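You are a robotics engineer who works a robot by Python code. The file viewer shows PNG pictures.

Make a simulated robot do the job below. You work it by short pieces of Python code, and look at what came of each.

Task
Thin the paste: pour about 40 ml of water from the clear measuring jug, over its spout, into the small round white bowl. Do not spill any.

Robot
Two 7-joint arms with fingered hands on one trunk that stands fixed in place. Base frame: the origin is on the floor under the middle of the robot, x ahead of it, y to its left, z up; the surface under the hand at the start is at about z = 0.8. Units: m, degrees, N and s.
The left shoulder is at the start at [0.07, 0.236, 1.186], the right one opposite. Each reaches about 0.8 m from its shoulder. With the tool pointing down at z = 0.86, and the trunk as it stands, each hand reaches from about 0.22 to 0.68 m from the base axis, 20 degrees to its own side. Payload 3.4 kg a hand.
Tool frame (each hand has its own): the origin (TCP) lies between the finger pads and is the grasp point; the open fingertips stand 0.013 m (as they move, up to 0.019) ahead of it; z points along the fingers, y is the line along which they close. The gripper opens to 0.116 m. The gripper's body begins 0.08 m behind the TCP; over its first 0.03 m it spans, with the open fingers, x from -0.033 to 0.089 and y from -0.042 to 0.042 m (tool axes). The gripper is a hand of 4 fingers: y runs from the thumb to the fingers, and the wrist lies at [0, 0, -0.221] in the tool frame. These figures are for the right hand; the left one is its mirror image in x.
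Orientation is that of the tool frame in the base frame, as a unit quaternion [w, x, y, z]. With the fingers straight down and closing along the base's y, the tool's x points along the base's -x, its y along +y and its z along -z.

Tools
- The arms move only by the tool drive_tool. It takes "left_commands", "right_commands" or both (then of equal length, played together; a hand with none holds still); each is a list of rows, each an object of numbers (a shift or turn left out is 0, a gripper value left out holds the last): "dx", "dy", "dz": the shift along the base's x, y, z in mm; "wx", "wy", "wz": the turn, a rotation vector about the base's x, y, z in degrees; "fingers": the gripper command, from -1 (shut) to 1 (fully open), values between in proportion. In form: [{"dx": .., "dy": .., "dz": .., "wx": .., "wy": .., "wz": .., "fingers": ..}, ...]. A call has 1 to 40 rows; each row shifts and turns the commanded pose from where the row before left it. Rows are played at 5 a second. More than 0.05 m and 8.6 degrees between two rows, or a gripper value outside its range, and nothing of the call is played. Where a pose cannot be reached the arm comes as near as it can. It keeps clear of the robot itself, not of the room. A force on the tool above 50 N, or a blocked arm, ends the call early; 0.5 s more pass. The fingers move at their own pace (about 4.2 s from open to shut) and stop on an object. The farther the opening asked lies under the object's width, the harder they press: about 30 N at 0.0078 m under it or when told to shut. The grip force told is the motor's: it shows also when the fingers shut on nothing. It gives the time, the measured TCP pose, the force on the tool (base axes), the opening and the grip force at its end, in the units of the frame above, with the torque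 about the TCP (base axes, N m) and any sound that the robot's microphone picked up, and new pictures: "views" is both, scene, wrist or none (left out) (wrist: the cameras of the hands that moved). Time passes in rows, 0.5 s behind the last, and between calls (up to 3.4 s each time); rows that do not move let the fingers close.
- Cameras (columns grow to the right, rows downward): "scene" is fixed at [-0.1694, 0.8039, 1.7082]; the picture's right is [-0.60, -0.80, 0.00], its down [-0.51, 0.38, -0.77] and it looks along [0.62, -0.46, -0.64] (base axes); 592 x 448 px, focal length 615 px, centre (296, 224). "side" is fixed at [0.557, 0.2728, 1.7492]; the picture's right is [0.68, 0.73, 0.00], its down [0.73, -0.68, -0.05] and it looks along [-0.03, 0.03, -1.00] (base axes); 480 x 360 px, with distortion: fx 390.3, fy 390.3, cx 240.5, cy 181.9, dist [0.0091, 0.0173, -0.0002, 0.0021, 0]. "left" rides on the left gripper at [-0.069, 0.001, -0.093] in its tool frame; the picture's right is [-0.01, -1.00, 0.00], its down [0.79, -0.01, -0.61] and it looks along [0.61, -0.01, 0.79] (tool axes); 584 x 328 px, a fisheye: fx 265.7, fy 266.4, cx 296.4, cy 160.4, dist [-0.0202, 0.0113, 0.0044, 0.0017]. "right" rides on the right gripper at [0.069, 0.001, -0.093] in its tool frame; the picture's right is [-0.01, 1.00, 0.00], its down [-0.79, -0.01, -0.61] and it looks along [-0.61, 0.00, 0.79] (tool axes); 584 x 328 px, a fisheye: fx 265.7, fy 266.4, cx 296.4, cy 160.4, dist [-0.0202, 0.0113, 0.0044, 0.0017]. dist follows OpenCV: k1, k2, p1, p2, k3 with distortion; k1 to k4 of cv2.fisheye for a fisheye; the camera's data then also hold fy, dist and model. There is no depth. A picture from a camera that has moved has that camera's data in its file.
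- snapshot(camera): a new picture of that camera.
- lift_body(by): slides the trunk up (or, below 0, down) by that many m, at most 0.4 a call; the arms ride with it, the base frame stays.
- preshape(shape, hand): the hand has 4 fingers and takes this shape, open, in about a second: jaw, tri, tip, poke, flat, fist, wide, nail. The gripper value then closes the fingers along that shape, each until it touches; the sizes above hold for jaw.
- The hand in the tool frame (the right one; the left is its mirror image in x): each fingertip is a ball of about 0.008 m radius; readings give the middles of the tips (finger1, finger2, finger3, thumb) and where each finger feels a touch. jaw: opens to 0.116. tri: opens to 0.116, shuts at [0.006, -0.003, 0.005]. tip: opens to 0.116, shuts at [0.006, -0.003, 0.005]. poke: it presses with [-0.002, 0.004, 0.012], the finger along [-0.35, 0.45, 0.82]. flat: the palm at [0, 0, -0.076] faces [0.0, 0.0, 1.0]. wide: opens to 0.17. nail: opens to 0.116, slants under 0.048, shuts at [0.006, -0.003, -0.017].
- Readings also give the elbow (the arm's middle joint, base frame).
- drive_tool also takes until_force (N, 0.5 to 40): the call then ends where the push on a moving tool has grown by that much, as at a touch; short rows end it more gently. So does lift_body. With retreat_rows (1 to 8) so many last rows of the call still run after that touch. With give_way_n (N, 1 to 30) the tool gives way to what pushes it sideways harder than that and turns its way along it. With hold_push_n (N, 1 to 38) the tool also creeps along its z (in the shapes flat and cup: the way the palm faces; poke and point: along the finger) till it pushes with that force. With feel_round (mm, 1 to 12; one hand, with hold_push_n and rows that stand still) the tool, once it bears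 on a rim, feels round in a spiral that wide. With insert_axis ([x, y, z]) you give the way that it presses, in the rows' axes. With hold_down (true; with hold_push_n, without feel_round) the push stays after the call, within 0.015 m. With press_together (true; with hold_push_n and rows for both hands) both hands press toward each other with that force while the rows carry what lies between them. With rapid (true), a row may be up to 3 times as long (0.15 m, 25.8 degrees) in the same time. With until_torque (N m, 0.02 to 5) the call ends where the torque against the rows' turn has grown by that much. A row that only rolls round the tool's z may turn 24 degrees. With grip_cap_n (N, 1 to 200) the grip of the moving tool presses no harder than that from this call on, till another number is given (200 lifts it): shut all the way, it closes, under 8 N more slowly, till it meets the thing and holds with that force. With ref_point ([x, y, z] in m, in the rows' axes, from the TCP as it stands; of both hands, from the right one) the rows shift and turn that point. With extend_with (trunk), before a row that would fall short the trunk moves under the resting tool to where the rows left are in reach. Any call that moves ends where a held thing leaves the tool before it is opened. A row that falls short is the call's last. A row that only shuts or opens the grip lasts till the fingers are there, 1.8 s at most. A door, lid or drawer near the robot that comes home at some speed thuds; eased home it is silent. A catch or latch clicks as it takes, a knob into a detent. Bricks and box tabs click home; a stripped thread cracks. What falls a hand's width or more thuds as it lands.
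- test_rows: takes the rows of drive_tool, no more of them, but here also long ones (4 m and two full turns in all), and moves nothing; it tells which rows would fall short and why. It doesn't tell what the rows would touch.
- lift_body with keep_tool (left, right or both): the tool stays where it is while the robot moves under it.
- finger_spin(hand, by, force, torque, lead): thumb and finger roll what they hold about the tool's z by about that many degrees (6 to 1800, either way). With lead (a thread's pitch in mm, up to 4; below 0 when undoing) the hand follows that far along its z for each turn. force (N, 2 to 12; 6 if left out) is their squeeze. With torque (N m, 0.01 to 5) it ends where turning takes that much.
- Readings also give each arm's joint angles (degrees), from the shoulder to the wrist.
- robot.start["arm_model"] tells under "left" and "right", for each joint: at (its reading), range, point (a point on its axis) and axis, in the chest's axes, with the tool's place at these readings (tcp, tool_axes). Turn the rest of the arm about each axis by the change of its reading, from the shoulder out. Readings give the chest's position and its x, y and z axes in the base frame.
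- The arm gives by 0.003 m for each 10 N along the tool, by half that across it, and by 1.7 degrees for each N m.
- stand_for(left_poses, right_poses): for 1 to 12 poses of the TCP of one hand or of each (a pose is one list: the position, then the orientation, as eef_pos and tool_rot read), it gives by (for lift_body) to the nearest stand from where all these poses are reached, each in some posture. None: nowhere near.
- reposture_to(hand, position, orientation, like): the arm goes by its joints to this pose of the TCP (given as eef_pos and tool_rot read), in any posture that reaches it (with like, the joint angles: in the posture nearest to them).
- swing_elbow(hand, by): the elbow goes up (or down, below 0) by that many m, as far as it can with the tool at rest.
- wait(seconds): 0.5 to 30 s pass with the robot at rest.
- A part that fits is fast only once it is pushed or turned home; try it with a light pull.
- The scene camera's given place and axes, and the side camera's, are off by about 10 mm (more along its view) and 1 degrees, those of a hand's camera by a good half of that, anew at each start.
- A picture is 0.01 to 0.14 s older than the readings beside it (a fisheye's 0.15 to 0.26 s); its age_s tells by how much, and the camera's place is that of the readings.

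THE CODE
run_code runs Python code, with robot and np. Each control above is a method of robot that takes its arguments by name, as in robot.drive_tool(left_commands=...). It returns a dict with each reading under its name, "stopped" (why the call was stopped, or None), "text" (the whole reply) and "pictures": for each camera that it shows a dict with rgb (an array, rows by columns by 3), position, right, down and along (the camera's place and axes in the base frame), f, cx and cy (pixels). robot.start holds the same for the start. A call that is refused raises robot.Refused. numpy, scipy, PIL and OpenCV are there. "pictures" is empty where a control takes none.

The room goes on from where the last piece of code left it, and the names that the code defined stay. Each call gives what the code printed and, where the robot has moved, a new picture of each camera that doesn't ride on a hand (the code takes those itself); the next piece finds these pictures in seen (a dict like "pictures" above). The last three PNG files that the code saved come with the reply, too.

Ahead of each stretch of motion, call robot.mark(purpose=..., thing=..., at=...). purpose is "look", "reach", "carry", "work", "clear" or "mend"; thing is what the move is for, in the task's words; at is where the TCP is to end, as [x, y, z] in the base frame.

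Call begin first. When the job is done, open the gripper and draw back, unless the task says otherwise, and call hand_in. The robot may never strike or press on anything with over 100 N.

Request:
begin()

```text
The code runs in /workdir/runs/start0.
t: 0.0
left_eef_pos: [0.311, 0.3595, 1.0513]
left_tool_rot: [0.0, 0.0, 1.0, 0.0]
left_ft_force: [0.6, -0.3, -0.1]
left_wrist_torque: [-0.01, 0.0, 0.02]
left_gripper_width: 0.1161
left_finger_force: 0.1
left_shape: jaw
left_fingertips: [[-0.0195, 0.0661, 0.0053], [0.0197, 0.0658, 0.0056], [0.0196, -0.0659, 0.0052], [-0.0192, -0.0655, 0.0053]]
left_joint angles: [32.3, 116.1, -22.2, 133.6, -65.5, 84.0, -59.9]
left_elbow: [0.0313, 0.4875, 1.2963]
right_eef_pos: [0.4737, 0.025, 1.0896]
right_tool_rot: [-0.001, 0.0, 1.0, -0.001]
right_ft_force: [0.1, -0.1, 0.9]
right_wrist_torque: [-0.01, -0.01, 0.01]
right_gripper_width: 0.1156
right_finger_force: 0.0
right_shape: jaw
right_fingertips: [[0.019, 0.0652, 0.0048], [-0.0199, 0.0669, 0.0049], [-0.0188, -0.0653, 0.005], [0.0194, -0.0665, 0.0049]]
right_joint angles: [96.3, 6.1, -74.9, 74.5, -88.1, 106.8, 159.4]
right_elbow: [0.3394, -0.2379, 1.2244]
trunk travel left (down, up): [-0.693, 0.247]
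chest position: [0.0031, 0.0009, 1.1862]
chest axes: [[1.0, 0.0, -0.0022], [0.0, 1.0, -0.0015], [0.0022, 0.0015, 1.0]]
at 0 s; pictures: scene, side
```

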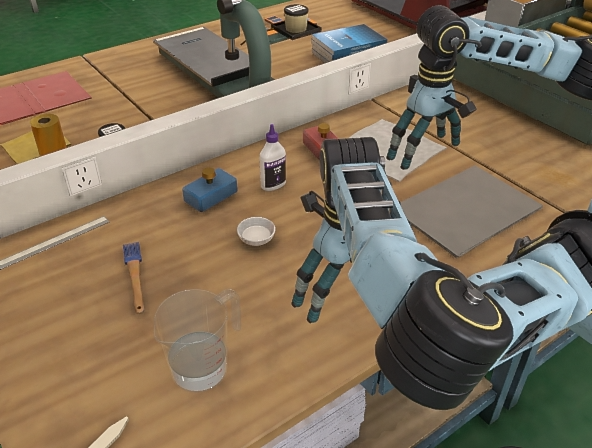

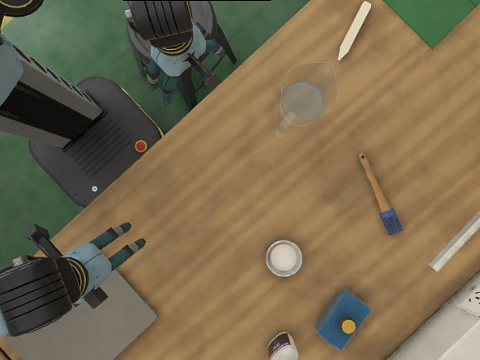

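```python
from PIL import Image
import cv2, json
print(robot.start.keys())
P=robot.start['pictures']
for k,v in P.items():
    print(k,{a:(b if a!='rgb' else b.shape) for a,b in v.items()})
print(json.dumps(robot.start['arm_model'],default=lambda o:o.tolist()))
def crop(pic,box,s,name):
    im=Image.fromarray(pic['rgb']).crop(box)
    im=im.resize((im.width*s,im.height*s),Image.BICUBIC); im.save(name)
crop(P['scene'],(130,200,300,410),5,'a.png')
crop(P['side'],(240,40,360,160),8,'b.png')
crop(P['side'],(245,220,325,300),10,'c.png')
```

```text
dict_keys(['stopped', 'text', 't', 'left_eef_pos', 'left_tool_rot', 'left_ft_force', 'left_wrist_torque', 'left_gripper_width', 'left_finger_force', 'left_shape', 'left_fingertips', 'left_joint angles', 'left_elbow', 'right_eef_pos', 'right_tool_rot', 'right_ft_force', 'right_wrist_torque', 'right_gripper_width', 'right_finger_force', 'right_shape', 'right_fingertips', 'right_joint angles', 'right_elbow', 'trunk travel left (down, up)', 'chest position', 'chest axes', 'pictures', 'arm_model'])
scene {'position': array([-0.1694,  0.8039,  1.7082]), 'right': array([-0.5999, -0.8001,  0.    ]), 'down': array([-0.5104,  0.3827, -0.7701]), 'along': array([ 0.6161, -0.462 , -0.6379]), 'f': 615.4, 'cx': 296.0, 'cy': 224.0, 'age_s': 0.036, 'rgb': (448, 592, 3)}
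right {'position': array([0.4048, 0.0264, 1.1846]), 'right': array([ 0.0081,  1.    , -0.0016]), 'down': array([ 0.7961, -0.0055,  0.6052]), 'along': array([ 0.6052, -0.0062, -0.7961]), 'f': 265.7, 'cx': 296.4, 'cy': 160.4, 'fy': 266.4, 'dist': array([-0.0202,  0.0113,  0.0044,  0.0017]), 'model': 'fisheye', 'age_s': 0.209, 'rgb': (328, 584, 3)}
left {'position': array([0.3797, 0.3589, 1.144 ]), 'right': array([ 8.1e-03, -1.0e+00,  8.0e-04]), 'down': array([-0.7936, -0.006 ,  0.6084]), 'along': array([-0.6083, -0.0055, -0.7937]), 'f': 265.7, 'cx': 296.4, 'cy': 160.4, 'fy': 266.4, 'dist': array([-0.0202,  0.0113,  0.0044,  0.0017]), 'model': 'fisheye', 'age_s': 0.204, 'rgb': (328, 584, 3)}
side {'position': array([0.557 , 0.2728, 1.7492]), 'right': array([0.6834, 0.7301, 0.    ]), 'down': array([ 0.7293, -0.6827, -0.0456]), 'along': array([-0.0333,  0.0312, -0.999 ]), 'f': 390.3, 'cx': 240.5, 'cy': 181.9, 'fy': 390.3, 'dist': array([ 0.0091,  0.0173, -0.0002,  0.0021,  0.    ]), 'model': 'radial', 'age_s': 0.019, 'rgb': (360, 480, 3)}
{"left": {"at": [32.33, 116.09, -22.16, 133.57, -65.55, 83.95, -59.92], "range": [[-66.0, 170.0], [-23.0, 147.0], [-147.0, 147.0], [2.0, 144.0], [-164.0, 164.0], [-115.0, 115.0], [-172.0, 172.0]], "point": [[0.0674, 0.1674, 0.0005], [0.0674, 0.2343, 0.0006], [0.048, 0.308, 0.0311], [0.0305, 0.4846, 0.1085], [0.1282, 0.4581, 0.1104], [0.3058, 0.3551, 0.089], [0.306, 0.3553, 0.034]], "axis": [[0.0, -1.0, -0.0015], [0.8438, -0.0008, 0.5366], [0.236, -0.8975, -0.3725], [0.128, 0.4087, -0.9036], [-0.8606, 0.4986, 0.1036], [0.5017, 0.865, 0.0042], [-0.0037, -0.0027, 1.0]], "slides": [false, false, false, false, false, false, false], "tcp": [0.3066, 0.3558, -0.1324], "tool_axes": [[-1.0, 0.0005, -0.0037], [0.0005, 1.0, 0.0027], [0.0037, 0.0027, -1.0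]]}, "right": {"at": [96.3, 6.12, -74.9, 74.46, -88.08, 106.8, 159.43], "range": [[-66.0, 170.0], [-23.0, 147.0], [-147.0, 147.0], [2.0, 144.0], [-164.0, 164.0], [-115.0, 115.0], [-172.0, 172.0]], "point": [[0.0674, -0.1709, 0.0], [0.0674, -0.2378, -0.0001], [0.1485, -0.2466, 0.009], [0.3397, -0.2396, 0.0381], [0.399, -0.1629, 0.0674], [0.4682, 0.022, 0.1276], [0.4684, 0.0221, 0.0726]], "axis": [[0.0, -1.0, -0.0015], [0.1119, 0.0015, -0.9937], [0.988, -0.1068, 0.1111], [-0.1357, -0.2605, 0.9559], [0.3353, 0.8958, 0.2917], [-0.9363, 0.3511, -0.0022], [0.003, 0.0019, -1.0]], "slides": [false, false, false, false, false, false, false], "tcp": [0.4689, 0.0224, -0.0938], "tool_axes": [[-1.0, -0.0002, -0.003], [-0.0002, 1.0, 0.0019], [0.003, 0.0019, -1.0]]}}
at 0 s; pictures: a.png, b.png, c.png
```

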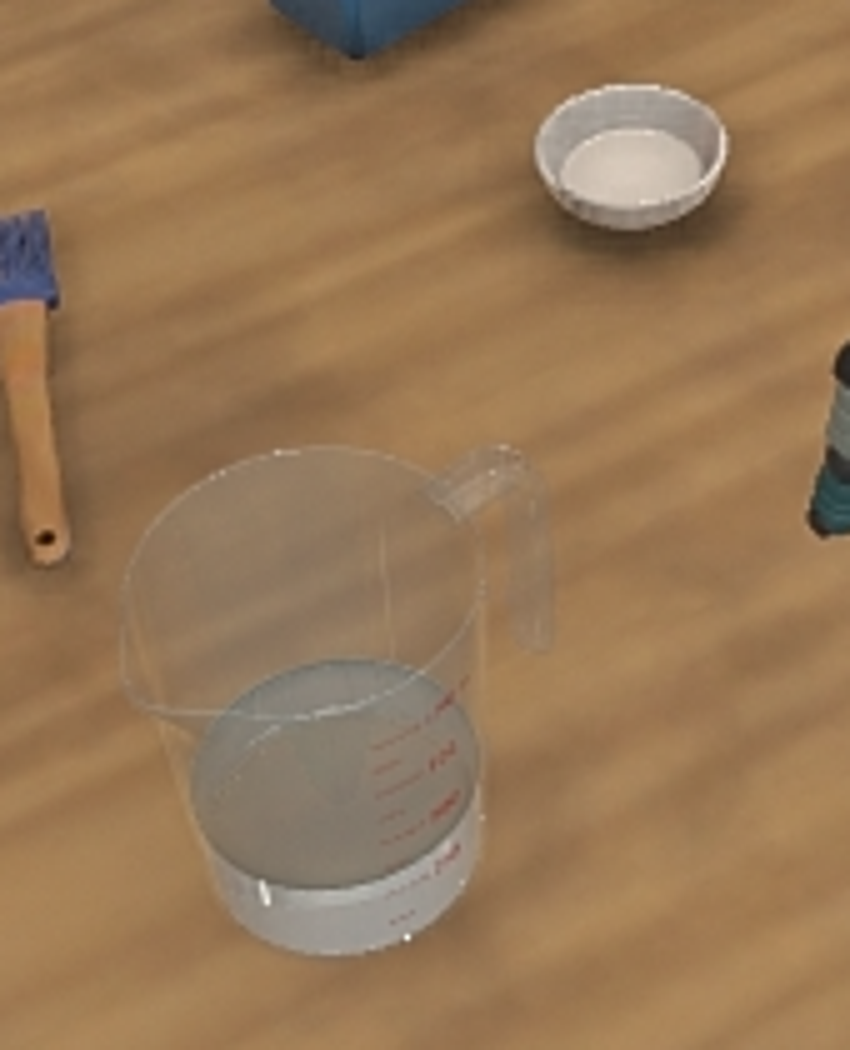

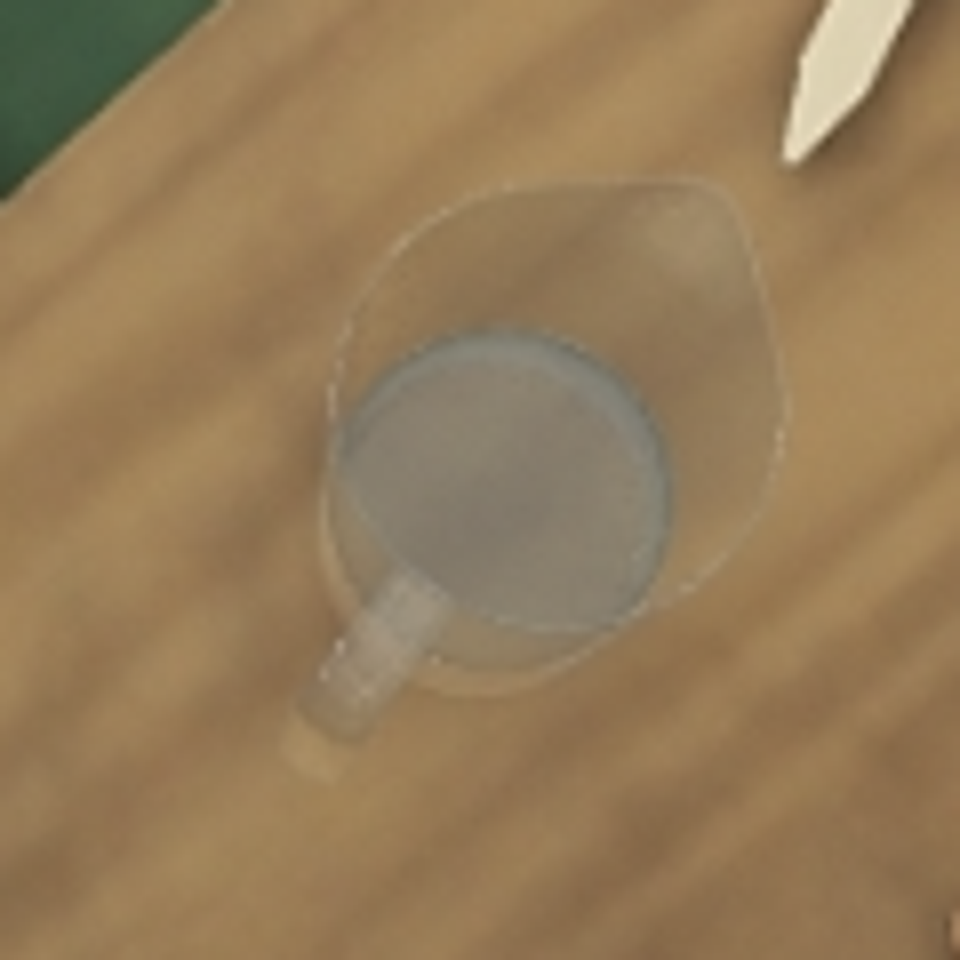

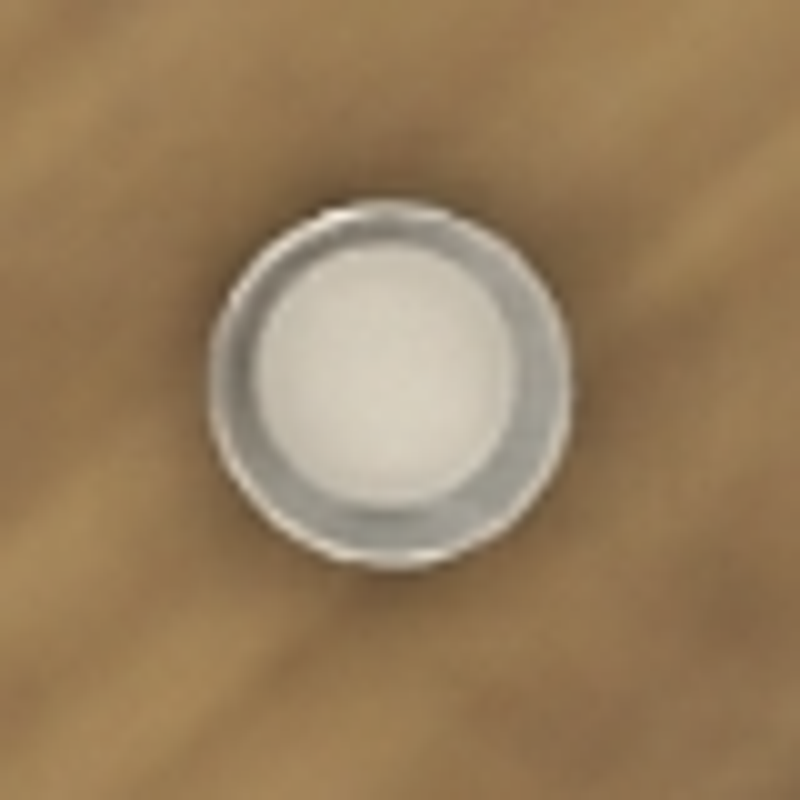

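```python
from scipy.spatial.transform import Rotation as Rot
from scipy.optimize import least_squares
np.set_printoptions(precision=4,suppress=True,linewidth=150)
def camR(c): return np.array([c['right'],c['down'],c['along']],float)
def proj(c,X):
    X=np.atleast_2d(np.array(X,float)); p=(X-c['position'])@camR(c).T
    m=c.get('model'); fx=c['f']; fy=c.get('fy',fx)
    if m=='fisheye':
        r=np.hypot(p[:,0],p[:,1]); th=np.arctan2(r,p[:,2]); k=c['dist']
        td=th*(1+k[0]*th**2+k[1]*th**4+k[2]*th**6+k[3]*th**8)
        x=td*p[:,0]/np.maximum(r,1e-9); y=td*p[:,1]/np.maximum(r,1e-9)
    else:
        x=p[:,0]/p[:,2]; y=p[:,1]/p[:,2]
        if m=='radial':
            k1,k2,p1,p2,k3=c['dist']; r2=x*x+y*y; g=1+k1*r2+k2*r2**2+k3*r2**3
            x,y=x*g+2*p1*x*y+p2*(r2+2*x*x), y*g+p1*(r2+2*y*y)+2*p2*x*y
    return np.c_[fx*x+c['cx'],fy*y+c['cy']]
def ray(c,uv):
    uv=np.atleast_2d(np.array(uv,float)); fx=c['f']; fy=c.get('fy',fx); m=c.get('model')
    K=np.array([[fx,0,c['cx']],[0,fy,c['cy']],[0,0,1]])
    x=(uv[:,0]-c['cx'])/fx; y=(uv[:,1]-c['cy'])/fy
    if m=='fisheye':
        td=np.hypot(x,y); th=td.copy(); k=c['dist']
        for _ in range(30):
            th=th-(th*(1+k[0]*th**2+k[1]*th**4+k[2]*th**6+k[3]*th**8)-td)/(1+3*k[0]*th**2+5*k[1]*th**4+7*k[2]*th**6+9*k[3]*th**8)
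        d=np.c_[np.sin(th)*x/np.maximum(td,1e-9),np.sin(th)*y/np.maximum(td,1e-9),np.cos(th)]
    else:
        if m=='radial':
            q=cv2.undistortPoints(uv.reshape(-1,1,2),K,np.array(c['dist'])).reshape(-1,2); x,y=q[:,0],q[:,1]
        d=np.c_[x,y,np.ones(len(x))]
    d=d@camR(c); return d/np.linalg.norm(d,axis=1)[:,None]
def onz(c,uv,z):
    d=ray(c,uv); t=(z-c['position'][2])/d[:,2]; return c['position']+d*t[:,None]
def tri(obs):
    A=np.zeros((3,3)); b=np.zeros(3)
    for c,uv in obs:
        d=ray(c,uv)[0]; M=np.eye(3)-np.outer(d,d); A+=M; b+=M@c['position']
    X=np.linalg.solve(A,b); return X,[ (proj(c,X)[0]-uv).round(1) for c,uv in obs]
def snap(cam,n=1):
    acc=[]
    for i in range(n):
        r=robot.snapshot(camera=cam); p=r['pictures'][cam]; acc.append(p['rgb'].astype(float))
    p=dict(p); p['rgbf']=np.mean(acc,0); p['rgb']=p['rgbf'].round().astype(np.uint8); p['t']=r.get('t'); return p
S0={k:snap(k,8) for k in ['scene','side','left','right']}
print([S0[k]['t'] for k in S0])
crop(S0['left'],(0,0,584,328),2,'a.png')
crop(S0['right'],(0,0,584,328),2,'b.png')
crop(S0['scene'],(0,0,592,448),2,'c.png')
```

```text
[None, None, None, None]
at 0 s; pictures: a.png, b.png, c.png
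```

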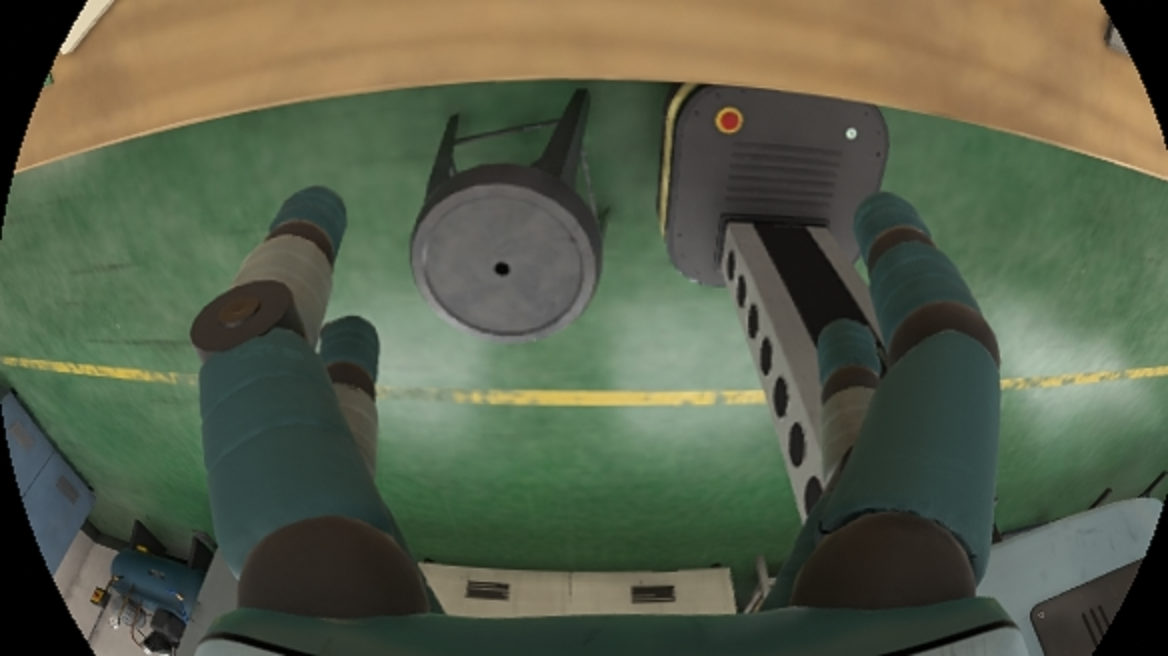

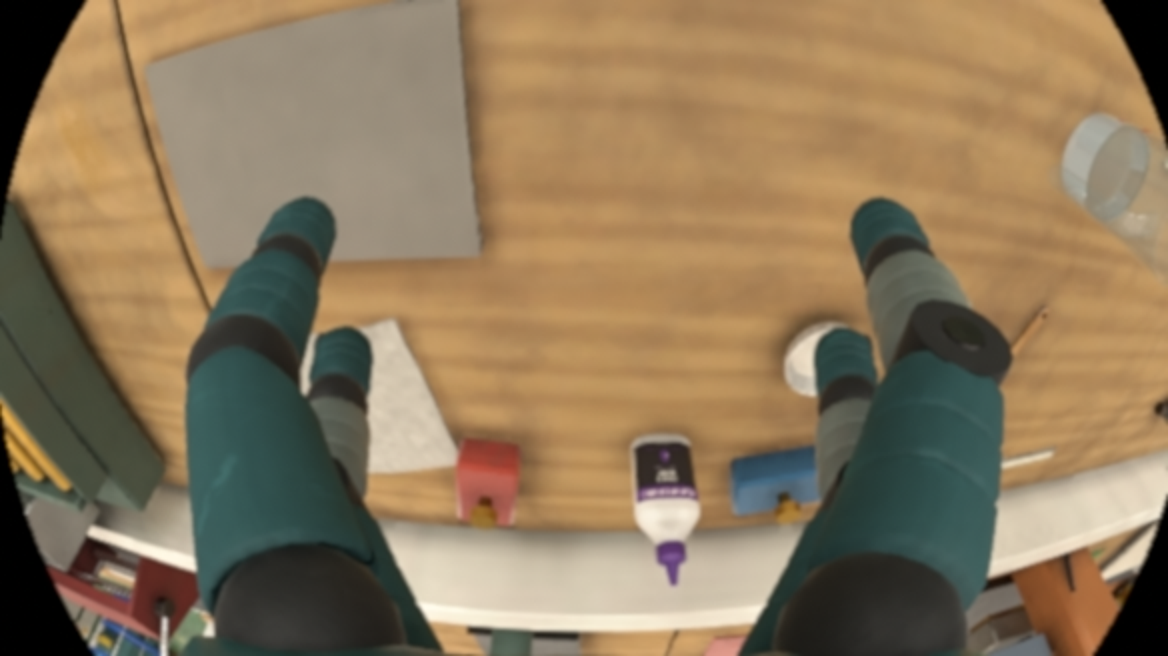

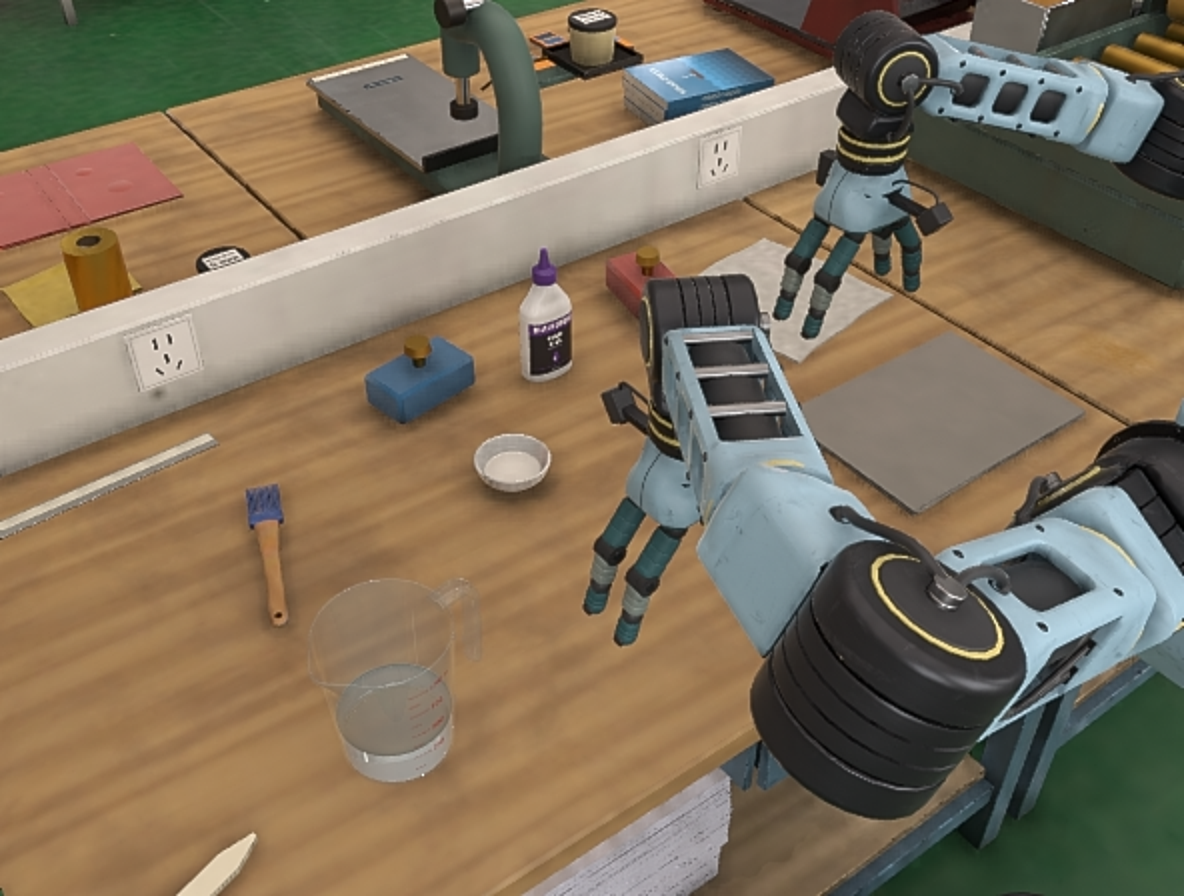

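```python
print(np.abs(S0['scene']['rgbf']-P['scene']['rgb']).mean())
sc,sd,rc,lc=S0['scene'],S0['side'],S0['right'],S0['left']
for n,a,b in [('brush hole',(138.6,307.2),(362.8,157)),('folder tip',(127.5,417),(338.5,60)),('bowl rim',(255.7,228.7),(283.5,258)),('blue knob',(208,170),(348.3,327)),('spout',(156,339),(330,63.5)),('handle root',(218.5,300),(293,112.5))]:
    print(n,tri([(sc,a),(sd,b)]))
def cropc(pic,box,s,name,gain=1.0,pts=None,grid=0):
    a=pic.get('rgbf',pic['rgb']).astype(np.float32)[box[1]:box[3],box[0]:box[2]]
    a=cv2.resize(a,None,fx=s,fy=s,interpolation=cv2.INTER_CUBIC)
    m=a.mean((0,1)); a=np.clip((a-m)*gain+ (m if gain==1 else 128),0,255).astype(np.uint8).copy()
    if grid:
        for u in range((box[0]//grid+1)*grid,box[2],grid):
            x=int((u-box[0]+.5)*s); cv2.line(a,(x,0),(x,10),(255,255,0),1); cv2.putText(a,str(u),(x-12,22),0,.4,(255,255,0),1)
        for v in range((box[1]//grid+1)*grid,box[3],grid):
            y=int((v-box[1]+.5)*s); cv2.line(a,(0,y),(10,y),(255,255,0),1); cv2.putText(a,str(v),(12,y+4),0,.4,(255,255,0),1)
    if pts is not None:
        cols=[(255,0,0),(0,255,0),(0,0,255),(255,0,255),(0,255,255),(255,255,0)]
        for i,pp in enumerate(pts):
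            for u,v in pp: cv2.circle(a,(int(round((u-box[0]+.5)*s-.5)),int(round((v-box[1]+.5)*s-.5))),1,cols[i%6],-1)
    Image.fromarray(a).save(name)
cropc(sc,(145,280,250,400),9,'a.png',2.5,grid=10)
cropc(sd,(270,55,350,145),11,'b.png',3,grid=10)
cropc(rc,(514,45,584,150),10,'c.png',2,grid=10)
```

```text
0.6592679803129022
brush hole (array([0.6818, 0.5564, 0.8088]), [array([-1.3, -0.3]), array([-1.1,  0.1])])
folder tip (array([0.4698, 0.6794, 0.8046]), [array([-1.5, -0.2]), array([-1. ,  0.2])])
bowl rim (array([0.7231, 0.2506, 0.8285]), [array([-1.4, -0.1]), array([-1.4,  0.1])])
blue knob (array([0.9183, 0.2522, 0.8795]), [array([-1.4, -0.3]), array([-1.5,  0. ])])
spout (array([0.4757, 0.6016, 0.9431]), [array([-1.5, -0.2]), array([-1.2,  0.2])])
handle root (array([0.4964, 0.4754, 0.935 ]), [array([-2.2, -0.2]), array([-1.8,  0.3])])
at 0 s; pictures: a.png, b.png, c.png
```

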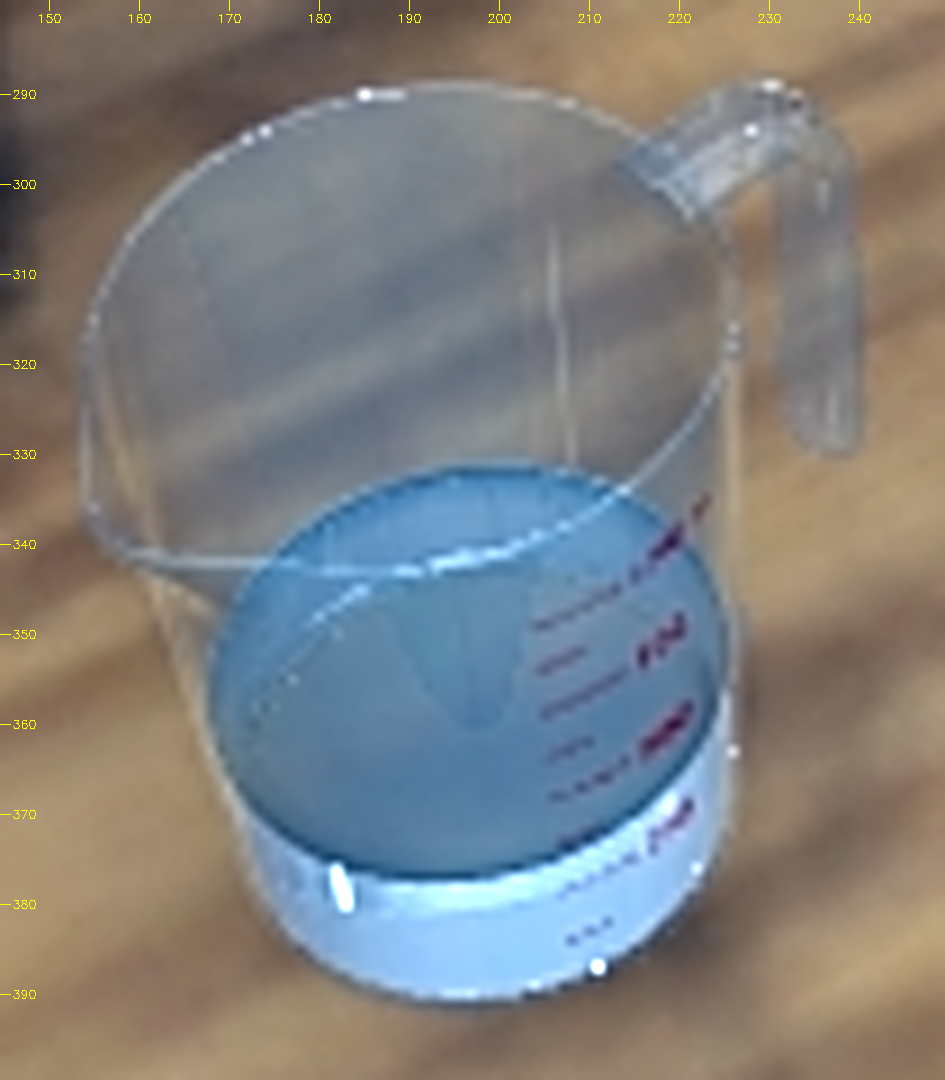

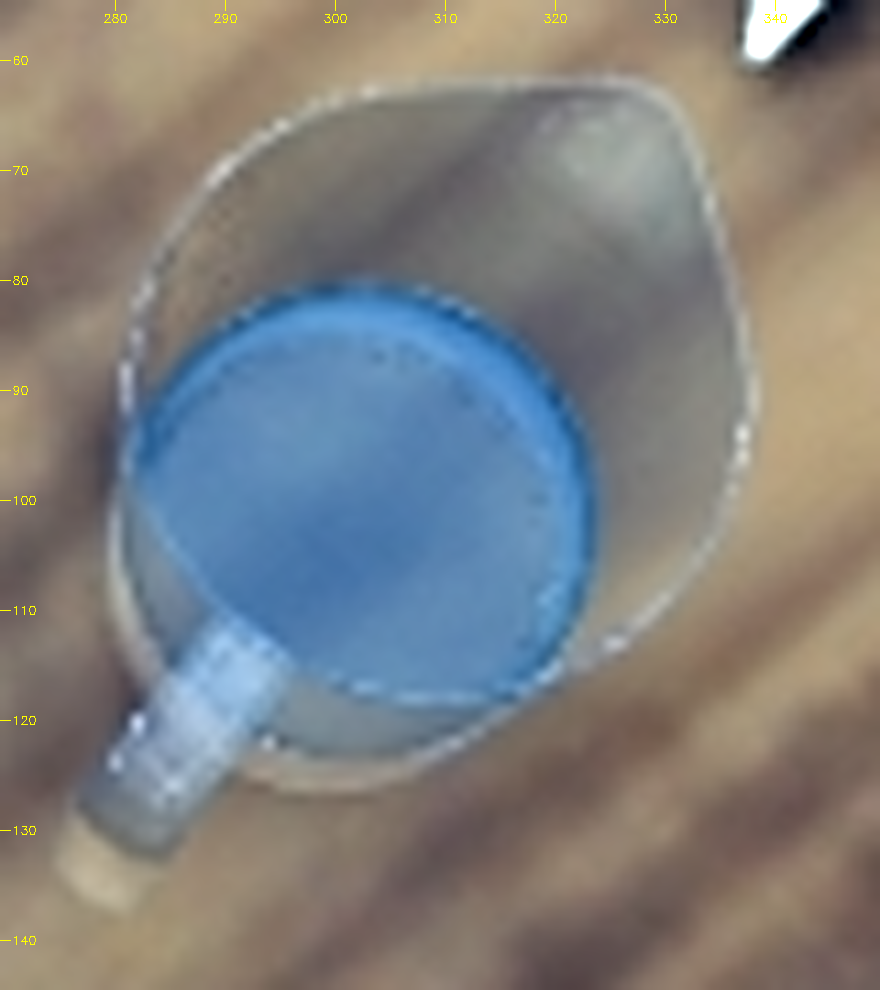

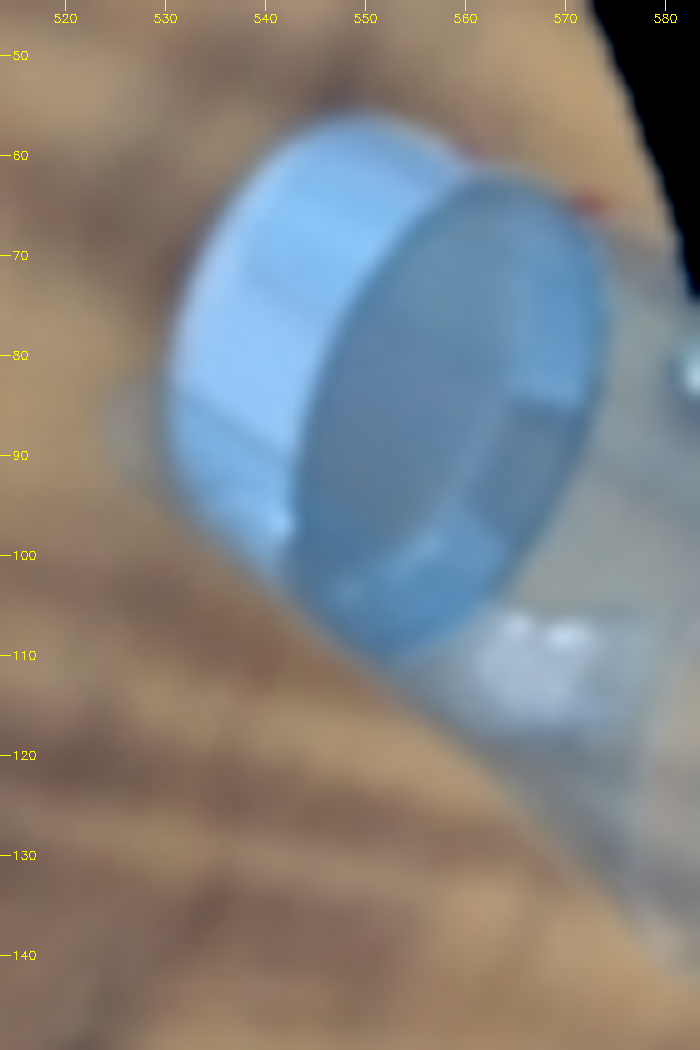

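```python
st=robot.start
def Rq(q): return Rot.from_quat([q[1],q[2],q[3],q[0]])
def qR(R): q=R.as_quat(); return [float(q[3]),float(q[0]),float(q[1]),float(q[2])]
def tips(r,h): return np.array(r[h+'_eef_pos'])+Rq(r[h+'_tool_rot']).apply(np.array(r[h+'_fingertips']))
print(st['left_eef_pos'],st['left_ft_force'],st['left_tool_rot'],st['left_wrist_torque'])
TL,TR=tips(st,'left'),tips(st,'right')
for c in (sc,sd): print(proj(c,TL),proj(c,TR))
print(proj(lc,TL),proj(rc,TR))
def tile(items,name,cols=2):
    ims=[]
    for it in items:
        cropc(it[0],it[1],it[2],'/tmp/_t.bmp',**(it[3] if len(it)>3 else {})); ims.append(Image.open('/tmp/_t.bmp').copy())
    w=max(i.width for i in ims); h=max(i.height for i in ims); rows=(len(ims)+cols-1)//cols
    o=Image.new('RGB',(w*cols,h*rows))
    for k,i in enumerate(ims): o.paste(i,((k%cols)*w,(k//cols)*h))
    o.save(name)
tile([(sc,(280,275,340,330),10,dict(pts=[proj(sc,TL)],grid=10,gain=1.5)),(sc,(375,125,435,180),10,dict(pts=[proj(sc,TR)],grid=10,gain=1.5)),(sc,(420,105,480,160),10,dict(pts=[proj(sc,TR)],grid=10,gain=1.5))],'a.png')
tile([(sd,(130,60,190,115),10,dict(pts=[proj(sd,TL)],grid=10,gain=3)),(sd,(180,15,240,70),10,dict(pts=[proj(sd,TL)],grid=10,gain=3)),(sd,(100,205,160,260),10,dict(pts=[proj(sd,TR)],grid=10,gain=1.5))],'b.png')
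tile([(lc,(100,60,520,220),3,dict(pts=[proj(lc,TL)],grid=20)),(rc,(100,60,520,220),3,dict(pts=[proj(rc,TR)],grid=20))],'c.png',1)
```

```text
[0.311, 0.3595, 1.0513] [0.6, -0.3, -0.1] [0.0, 0.0, 1.0, 0.0] [-0.01, 0.0, 0.02]
[[297.8953 298.8095]
 [314.534  314.8827]
 [382.14   275.8701]
 [364.9834 262.1206]] [[404.8318 162.2803]
 [389.2113 153.2124]
 [439.2962 130.9629]
 [454.6508 139.0507]]
[[216.9615  52.0973]
 [202.2985  36.865 ]
 [149.3691  85.4461]
 [163.9396 100.71  ]] [[120.6957 229.2929]
 [136.9332 245.4519]
 [ 78.2502 299.2592]
 [ 62.4596 282.9872]]
[[150.0054 114.5629]
 [171.5173 178.9412]
 [416.6748 180.7851]
 [437.098  116.7121]] [[435.7325 114.6223]
 [418.733  178.439 ]
 [174.9211 178.3689]
 [152.2077 116.217 ]]
at 0 s; pictures: a.png, b.png, c.png
```

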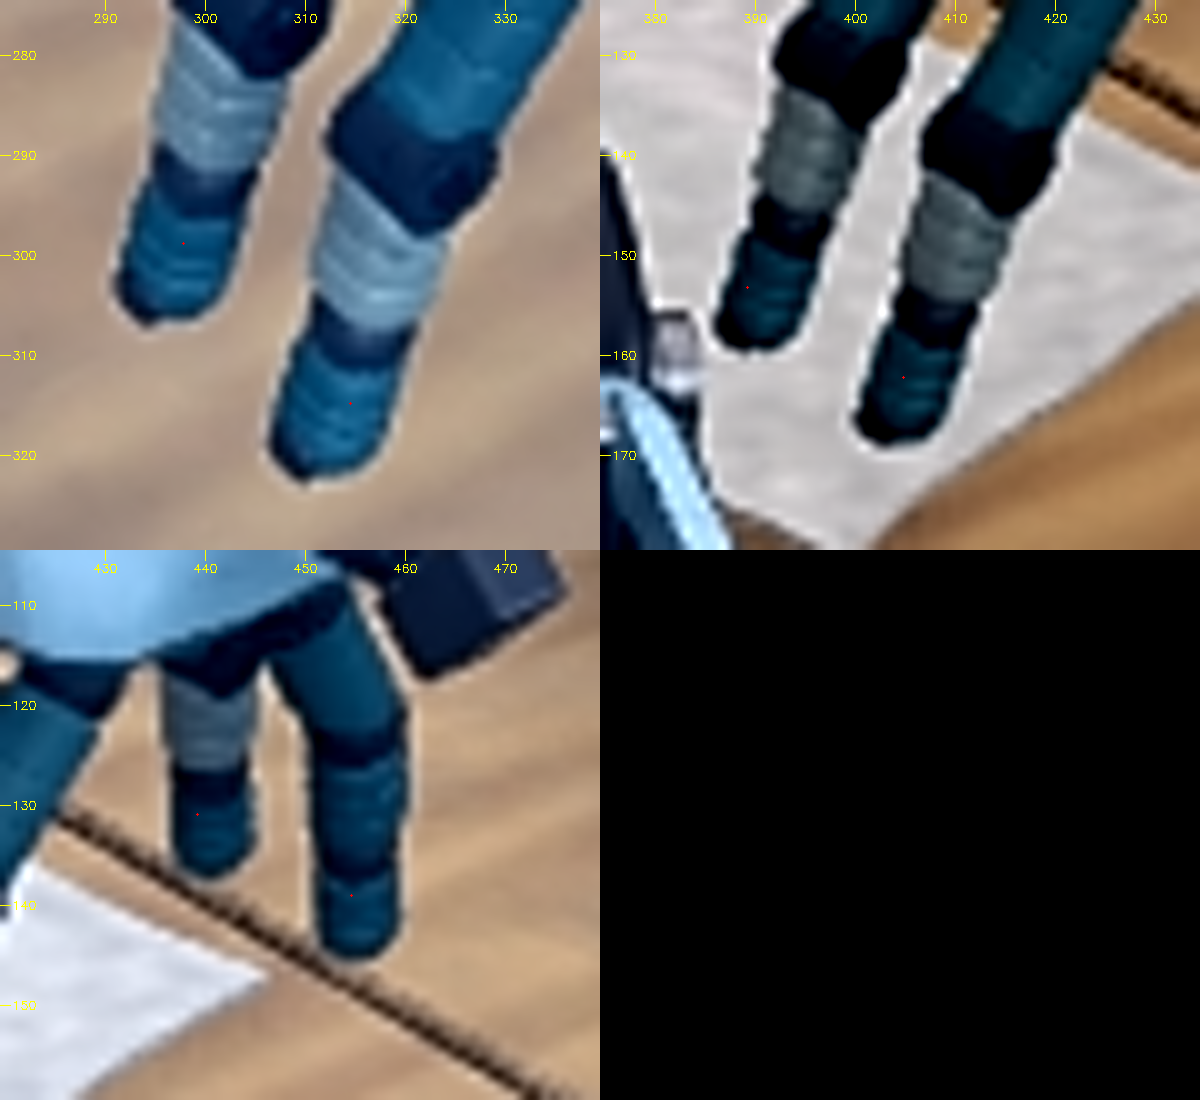

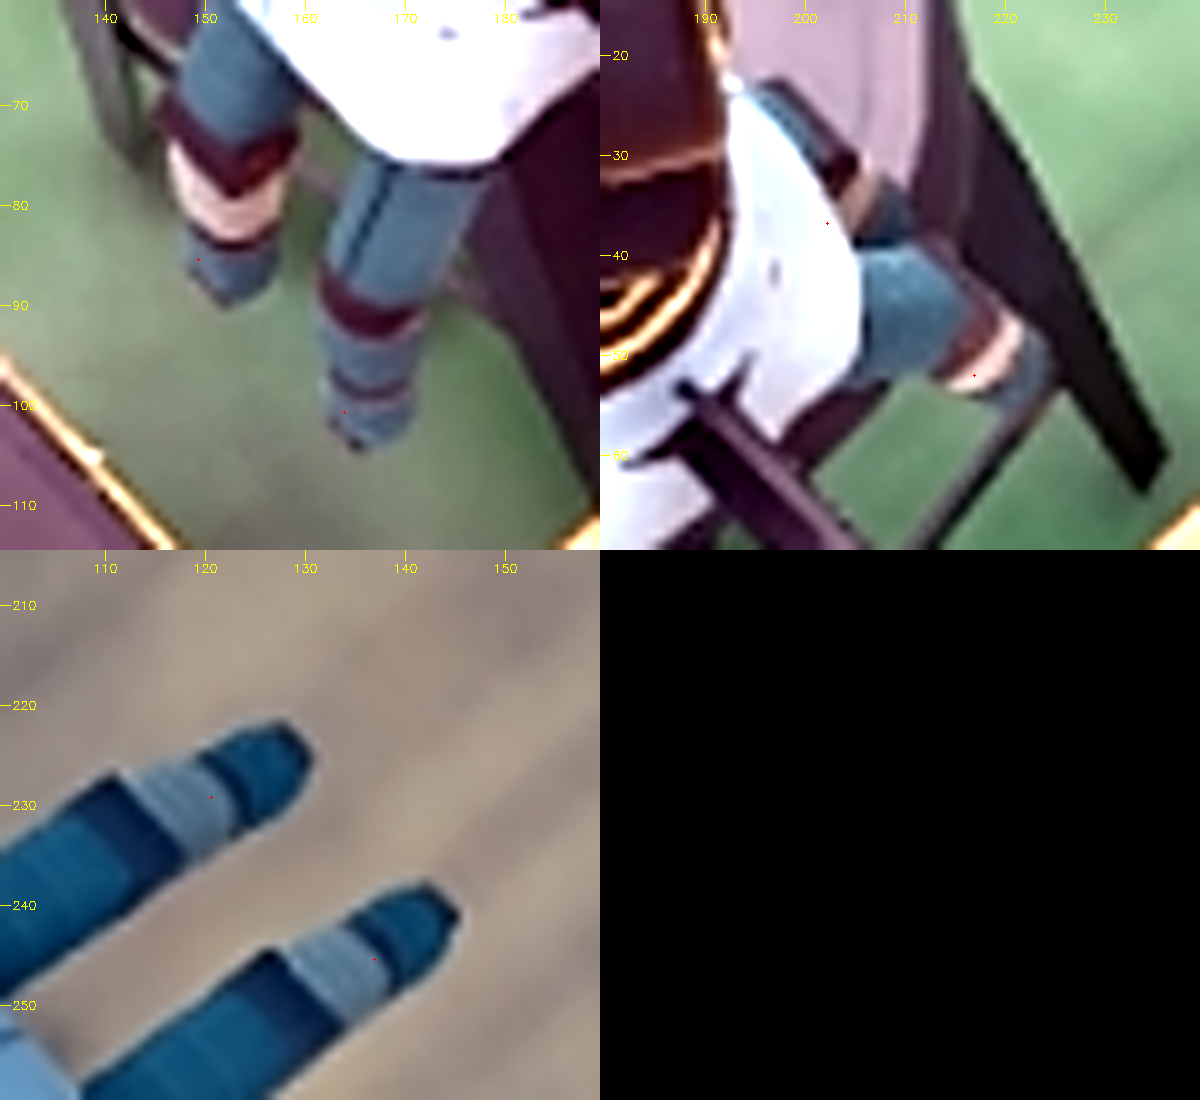

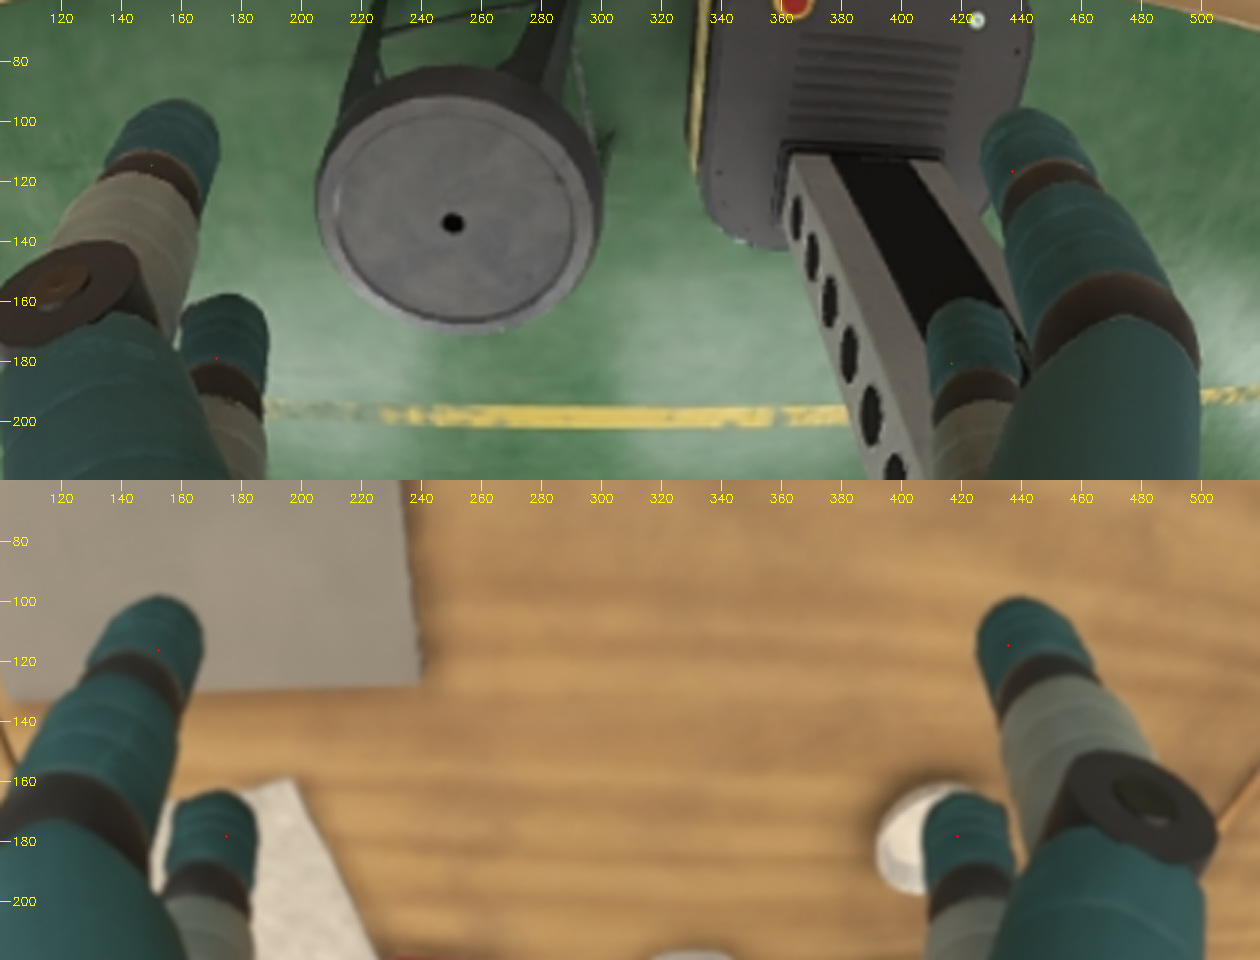

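```python
def around(c,u,v,h=15,s=10,**k): 
    H,W=c['rgb'].shape[:2]; u=int(min(max(u,h),W-h)); v=int(min(max(v,h),H-h))
    return (c,(u-h,v-h,u+h,v+h),s,dict(grid=5 if s>=8 else 10,**k))
tile([around(sc,139,307),around(sd,363,157),around(rc,522,157),around(sc,127,417),
      around(sc,208,172),around(sd,348,327),around(rc,394,255),around(sd,339,58),
      around(sc,459,254),around(sd,156,316),around(rc,240,127),around(lc,32,24),
      around(sc,106,220),around(sd,434,267),around(rc,525,227),around(sd,141,146)],'a.png',4)
tile([around(lc,364,60),around(lc,425,66),around(sd,95,189),around(sc,540,207),around(rc,74,33),around(sc,475,167),around(rc,104,133),around(sc,400,179),around(rc,197,160),around(sc,272,125),around(rc,336,290),around(rc,229,229)],'b.png',4)
tile([(sc,(230,208,282,252),14,dict(grid=5)),(sd,(258,236,310,280),14,dict(grid=5))],'c.png',2)
```

```text
at 0 s; pictures: a.png, b.png, c.png
```

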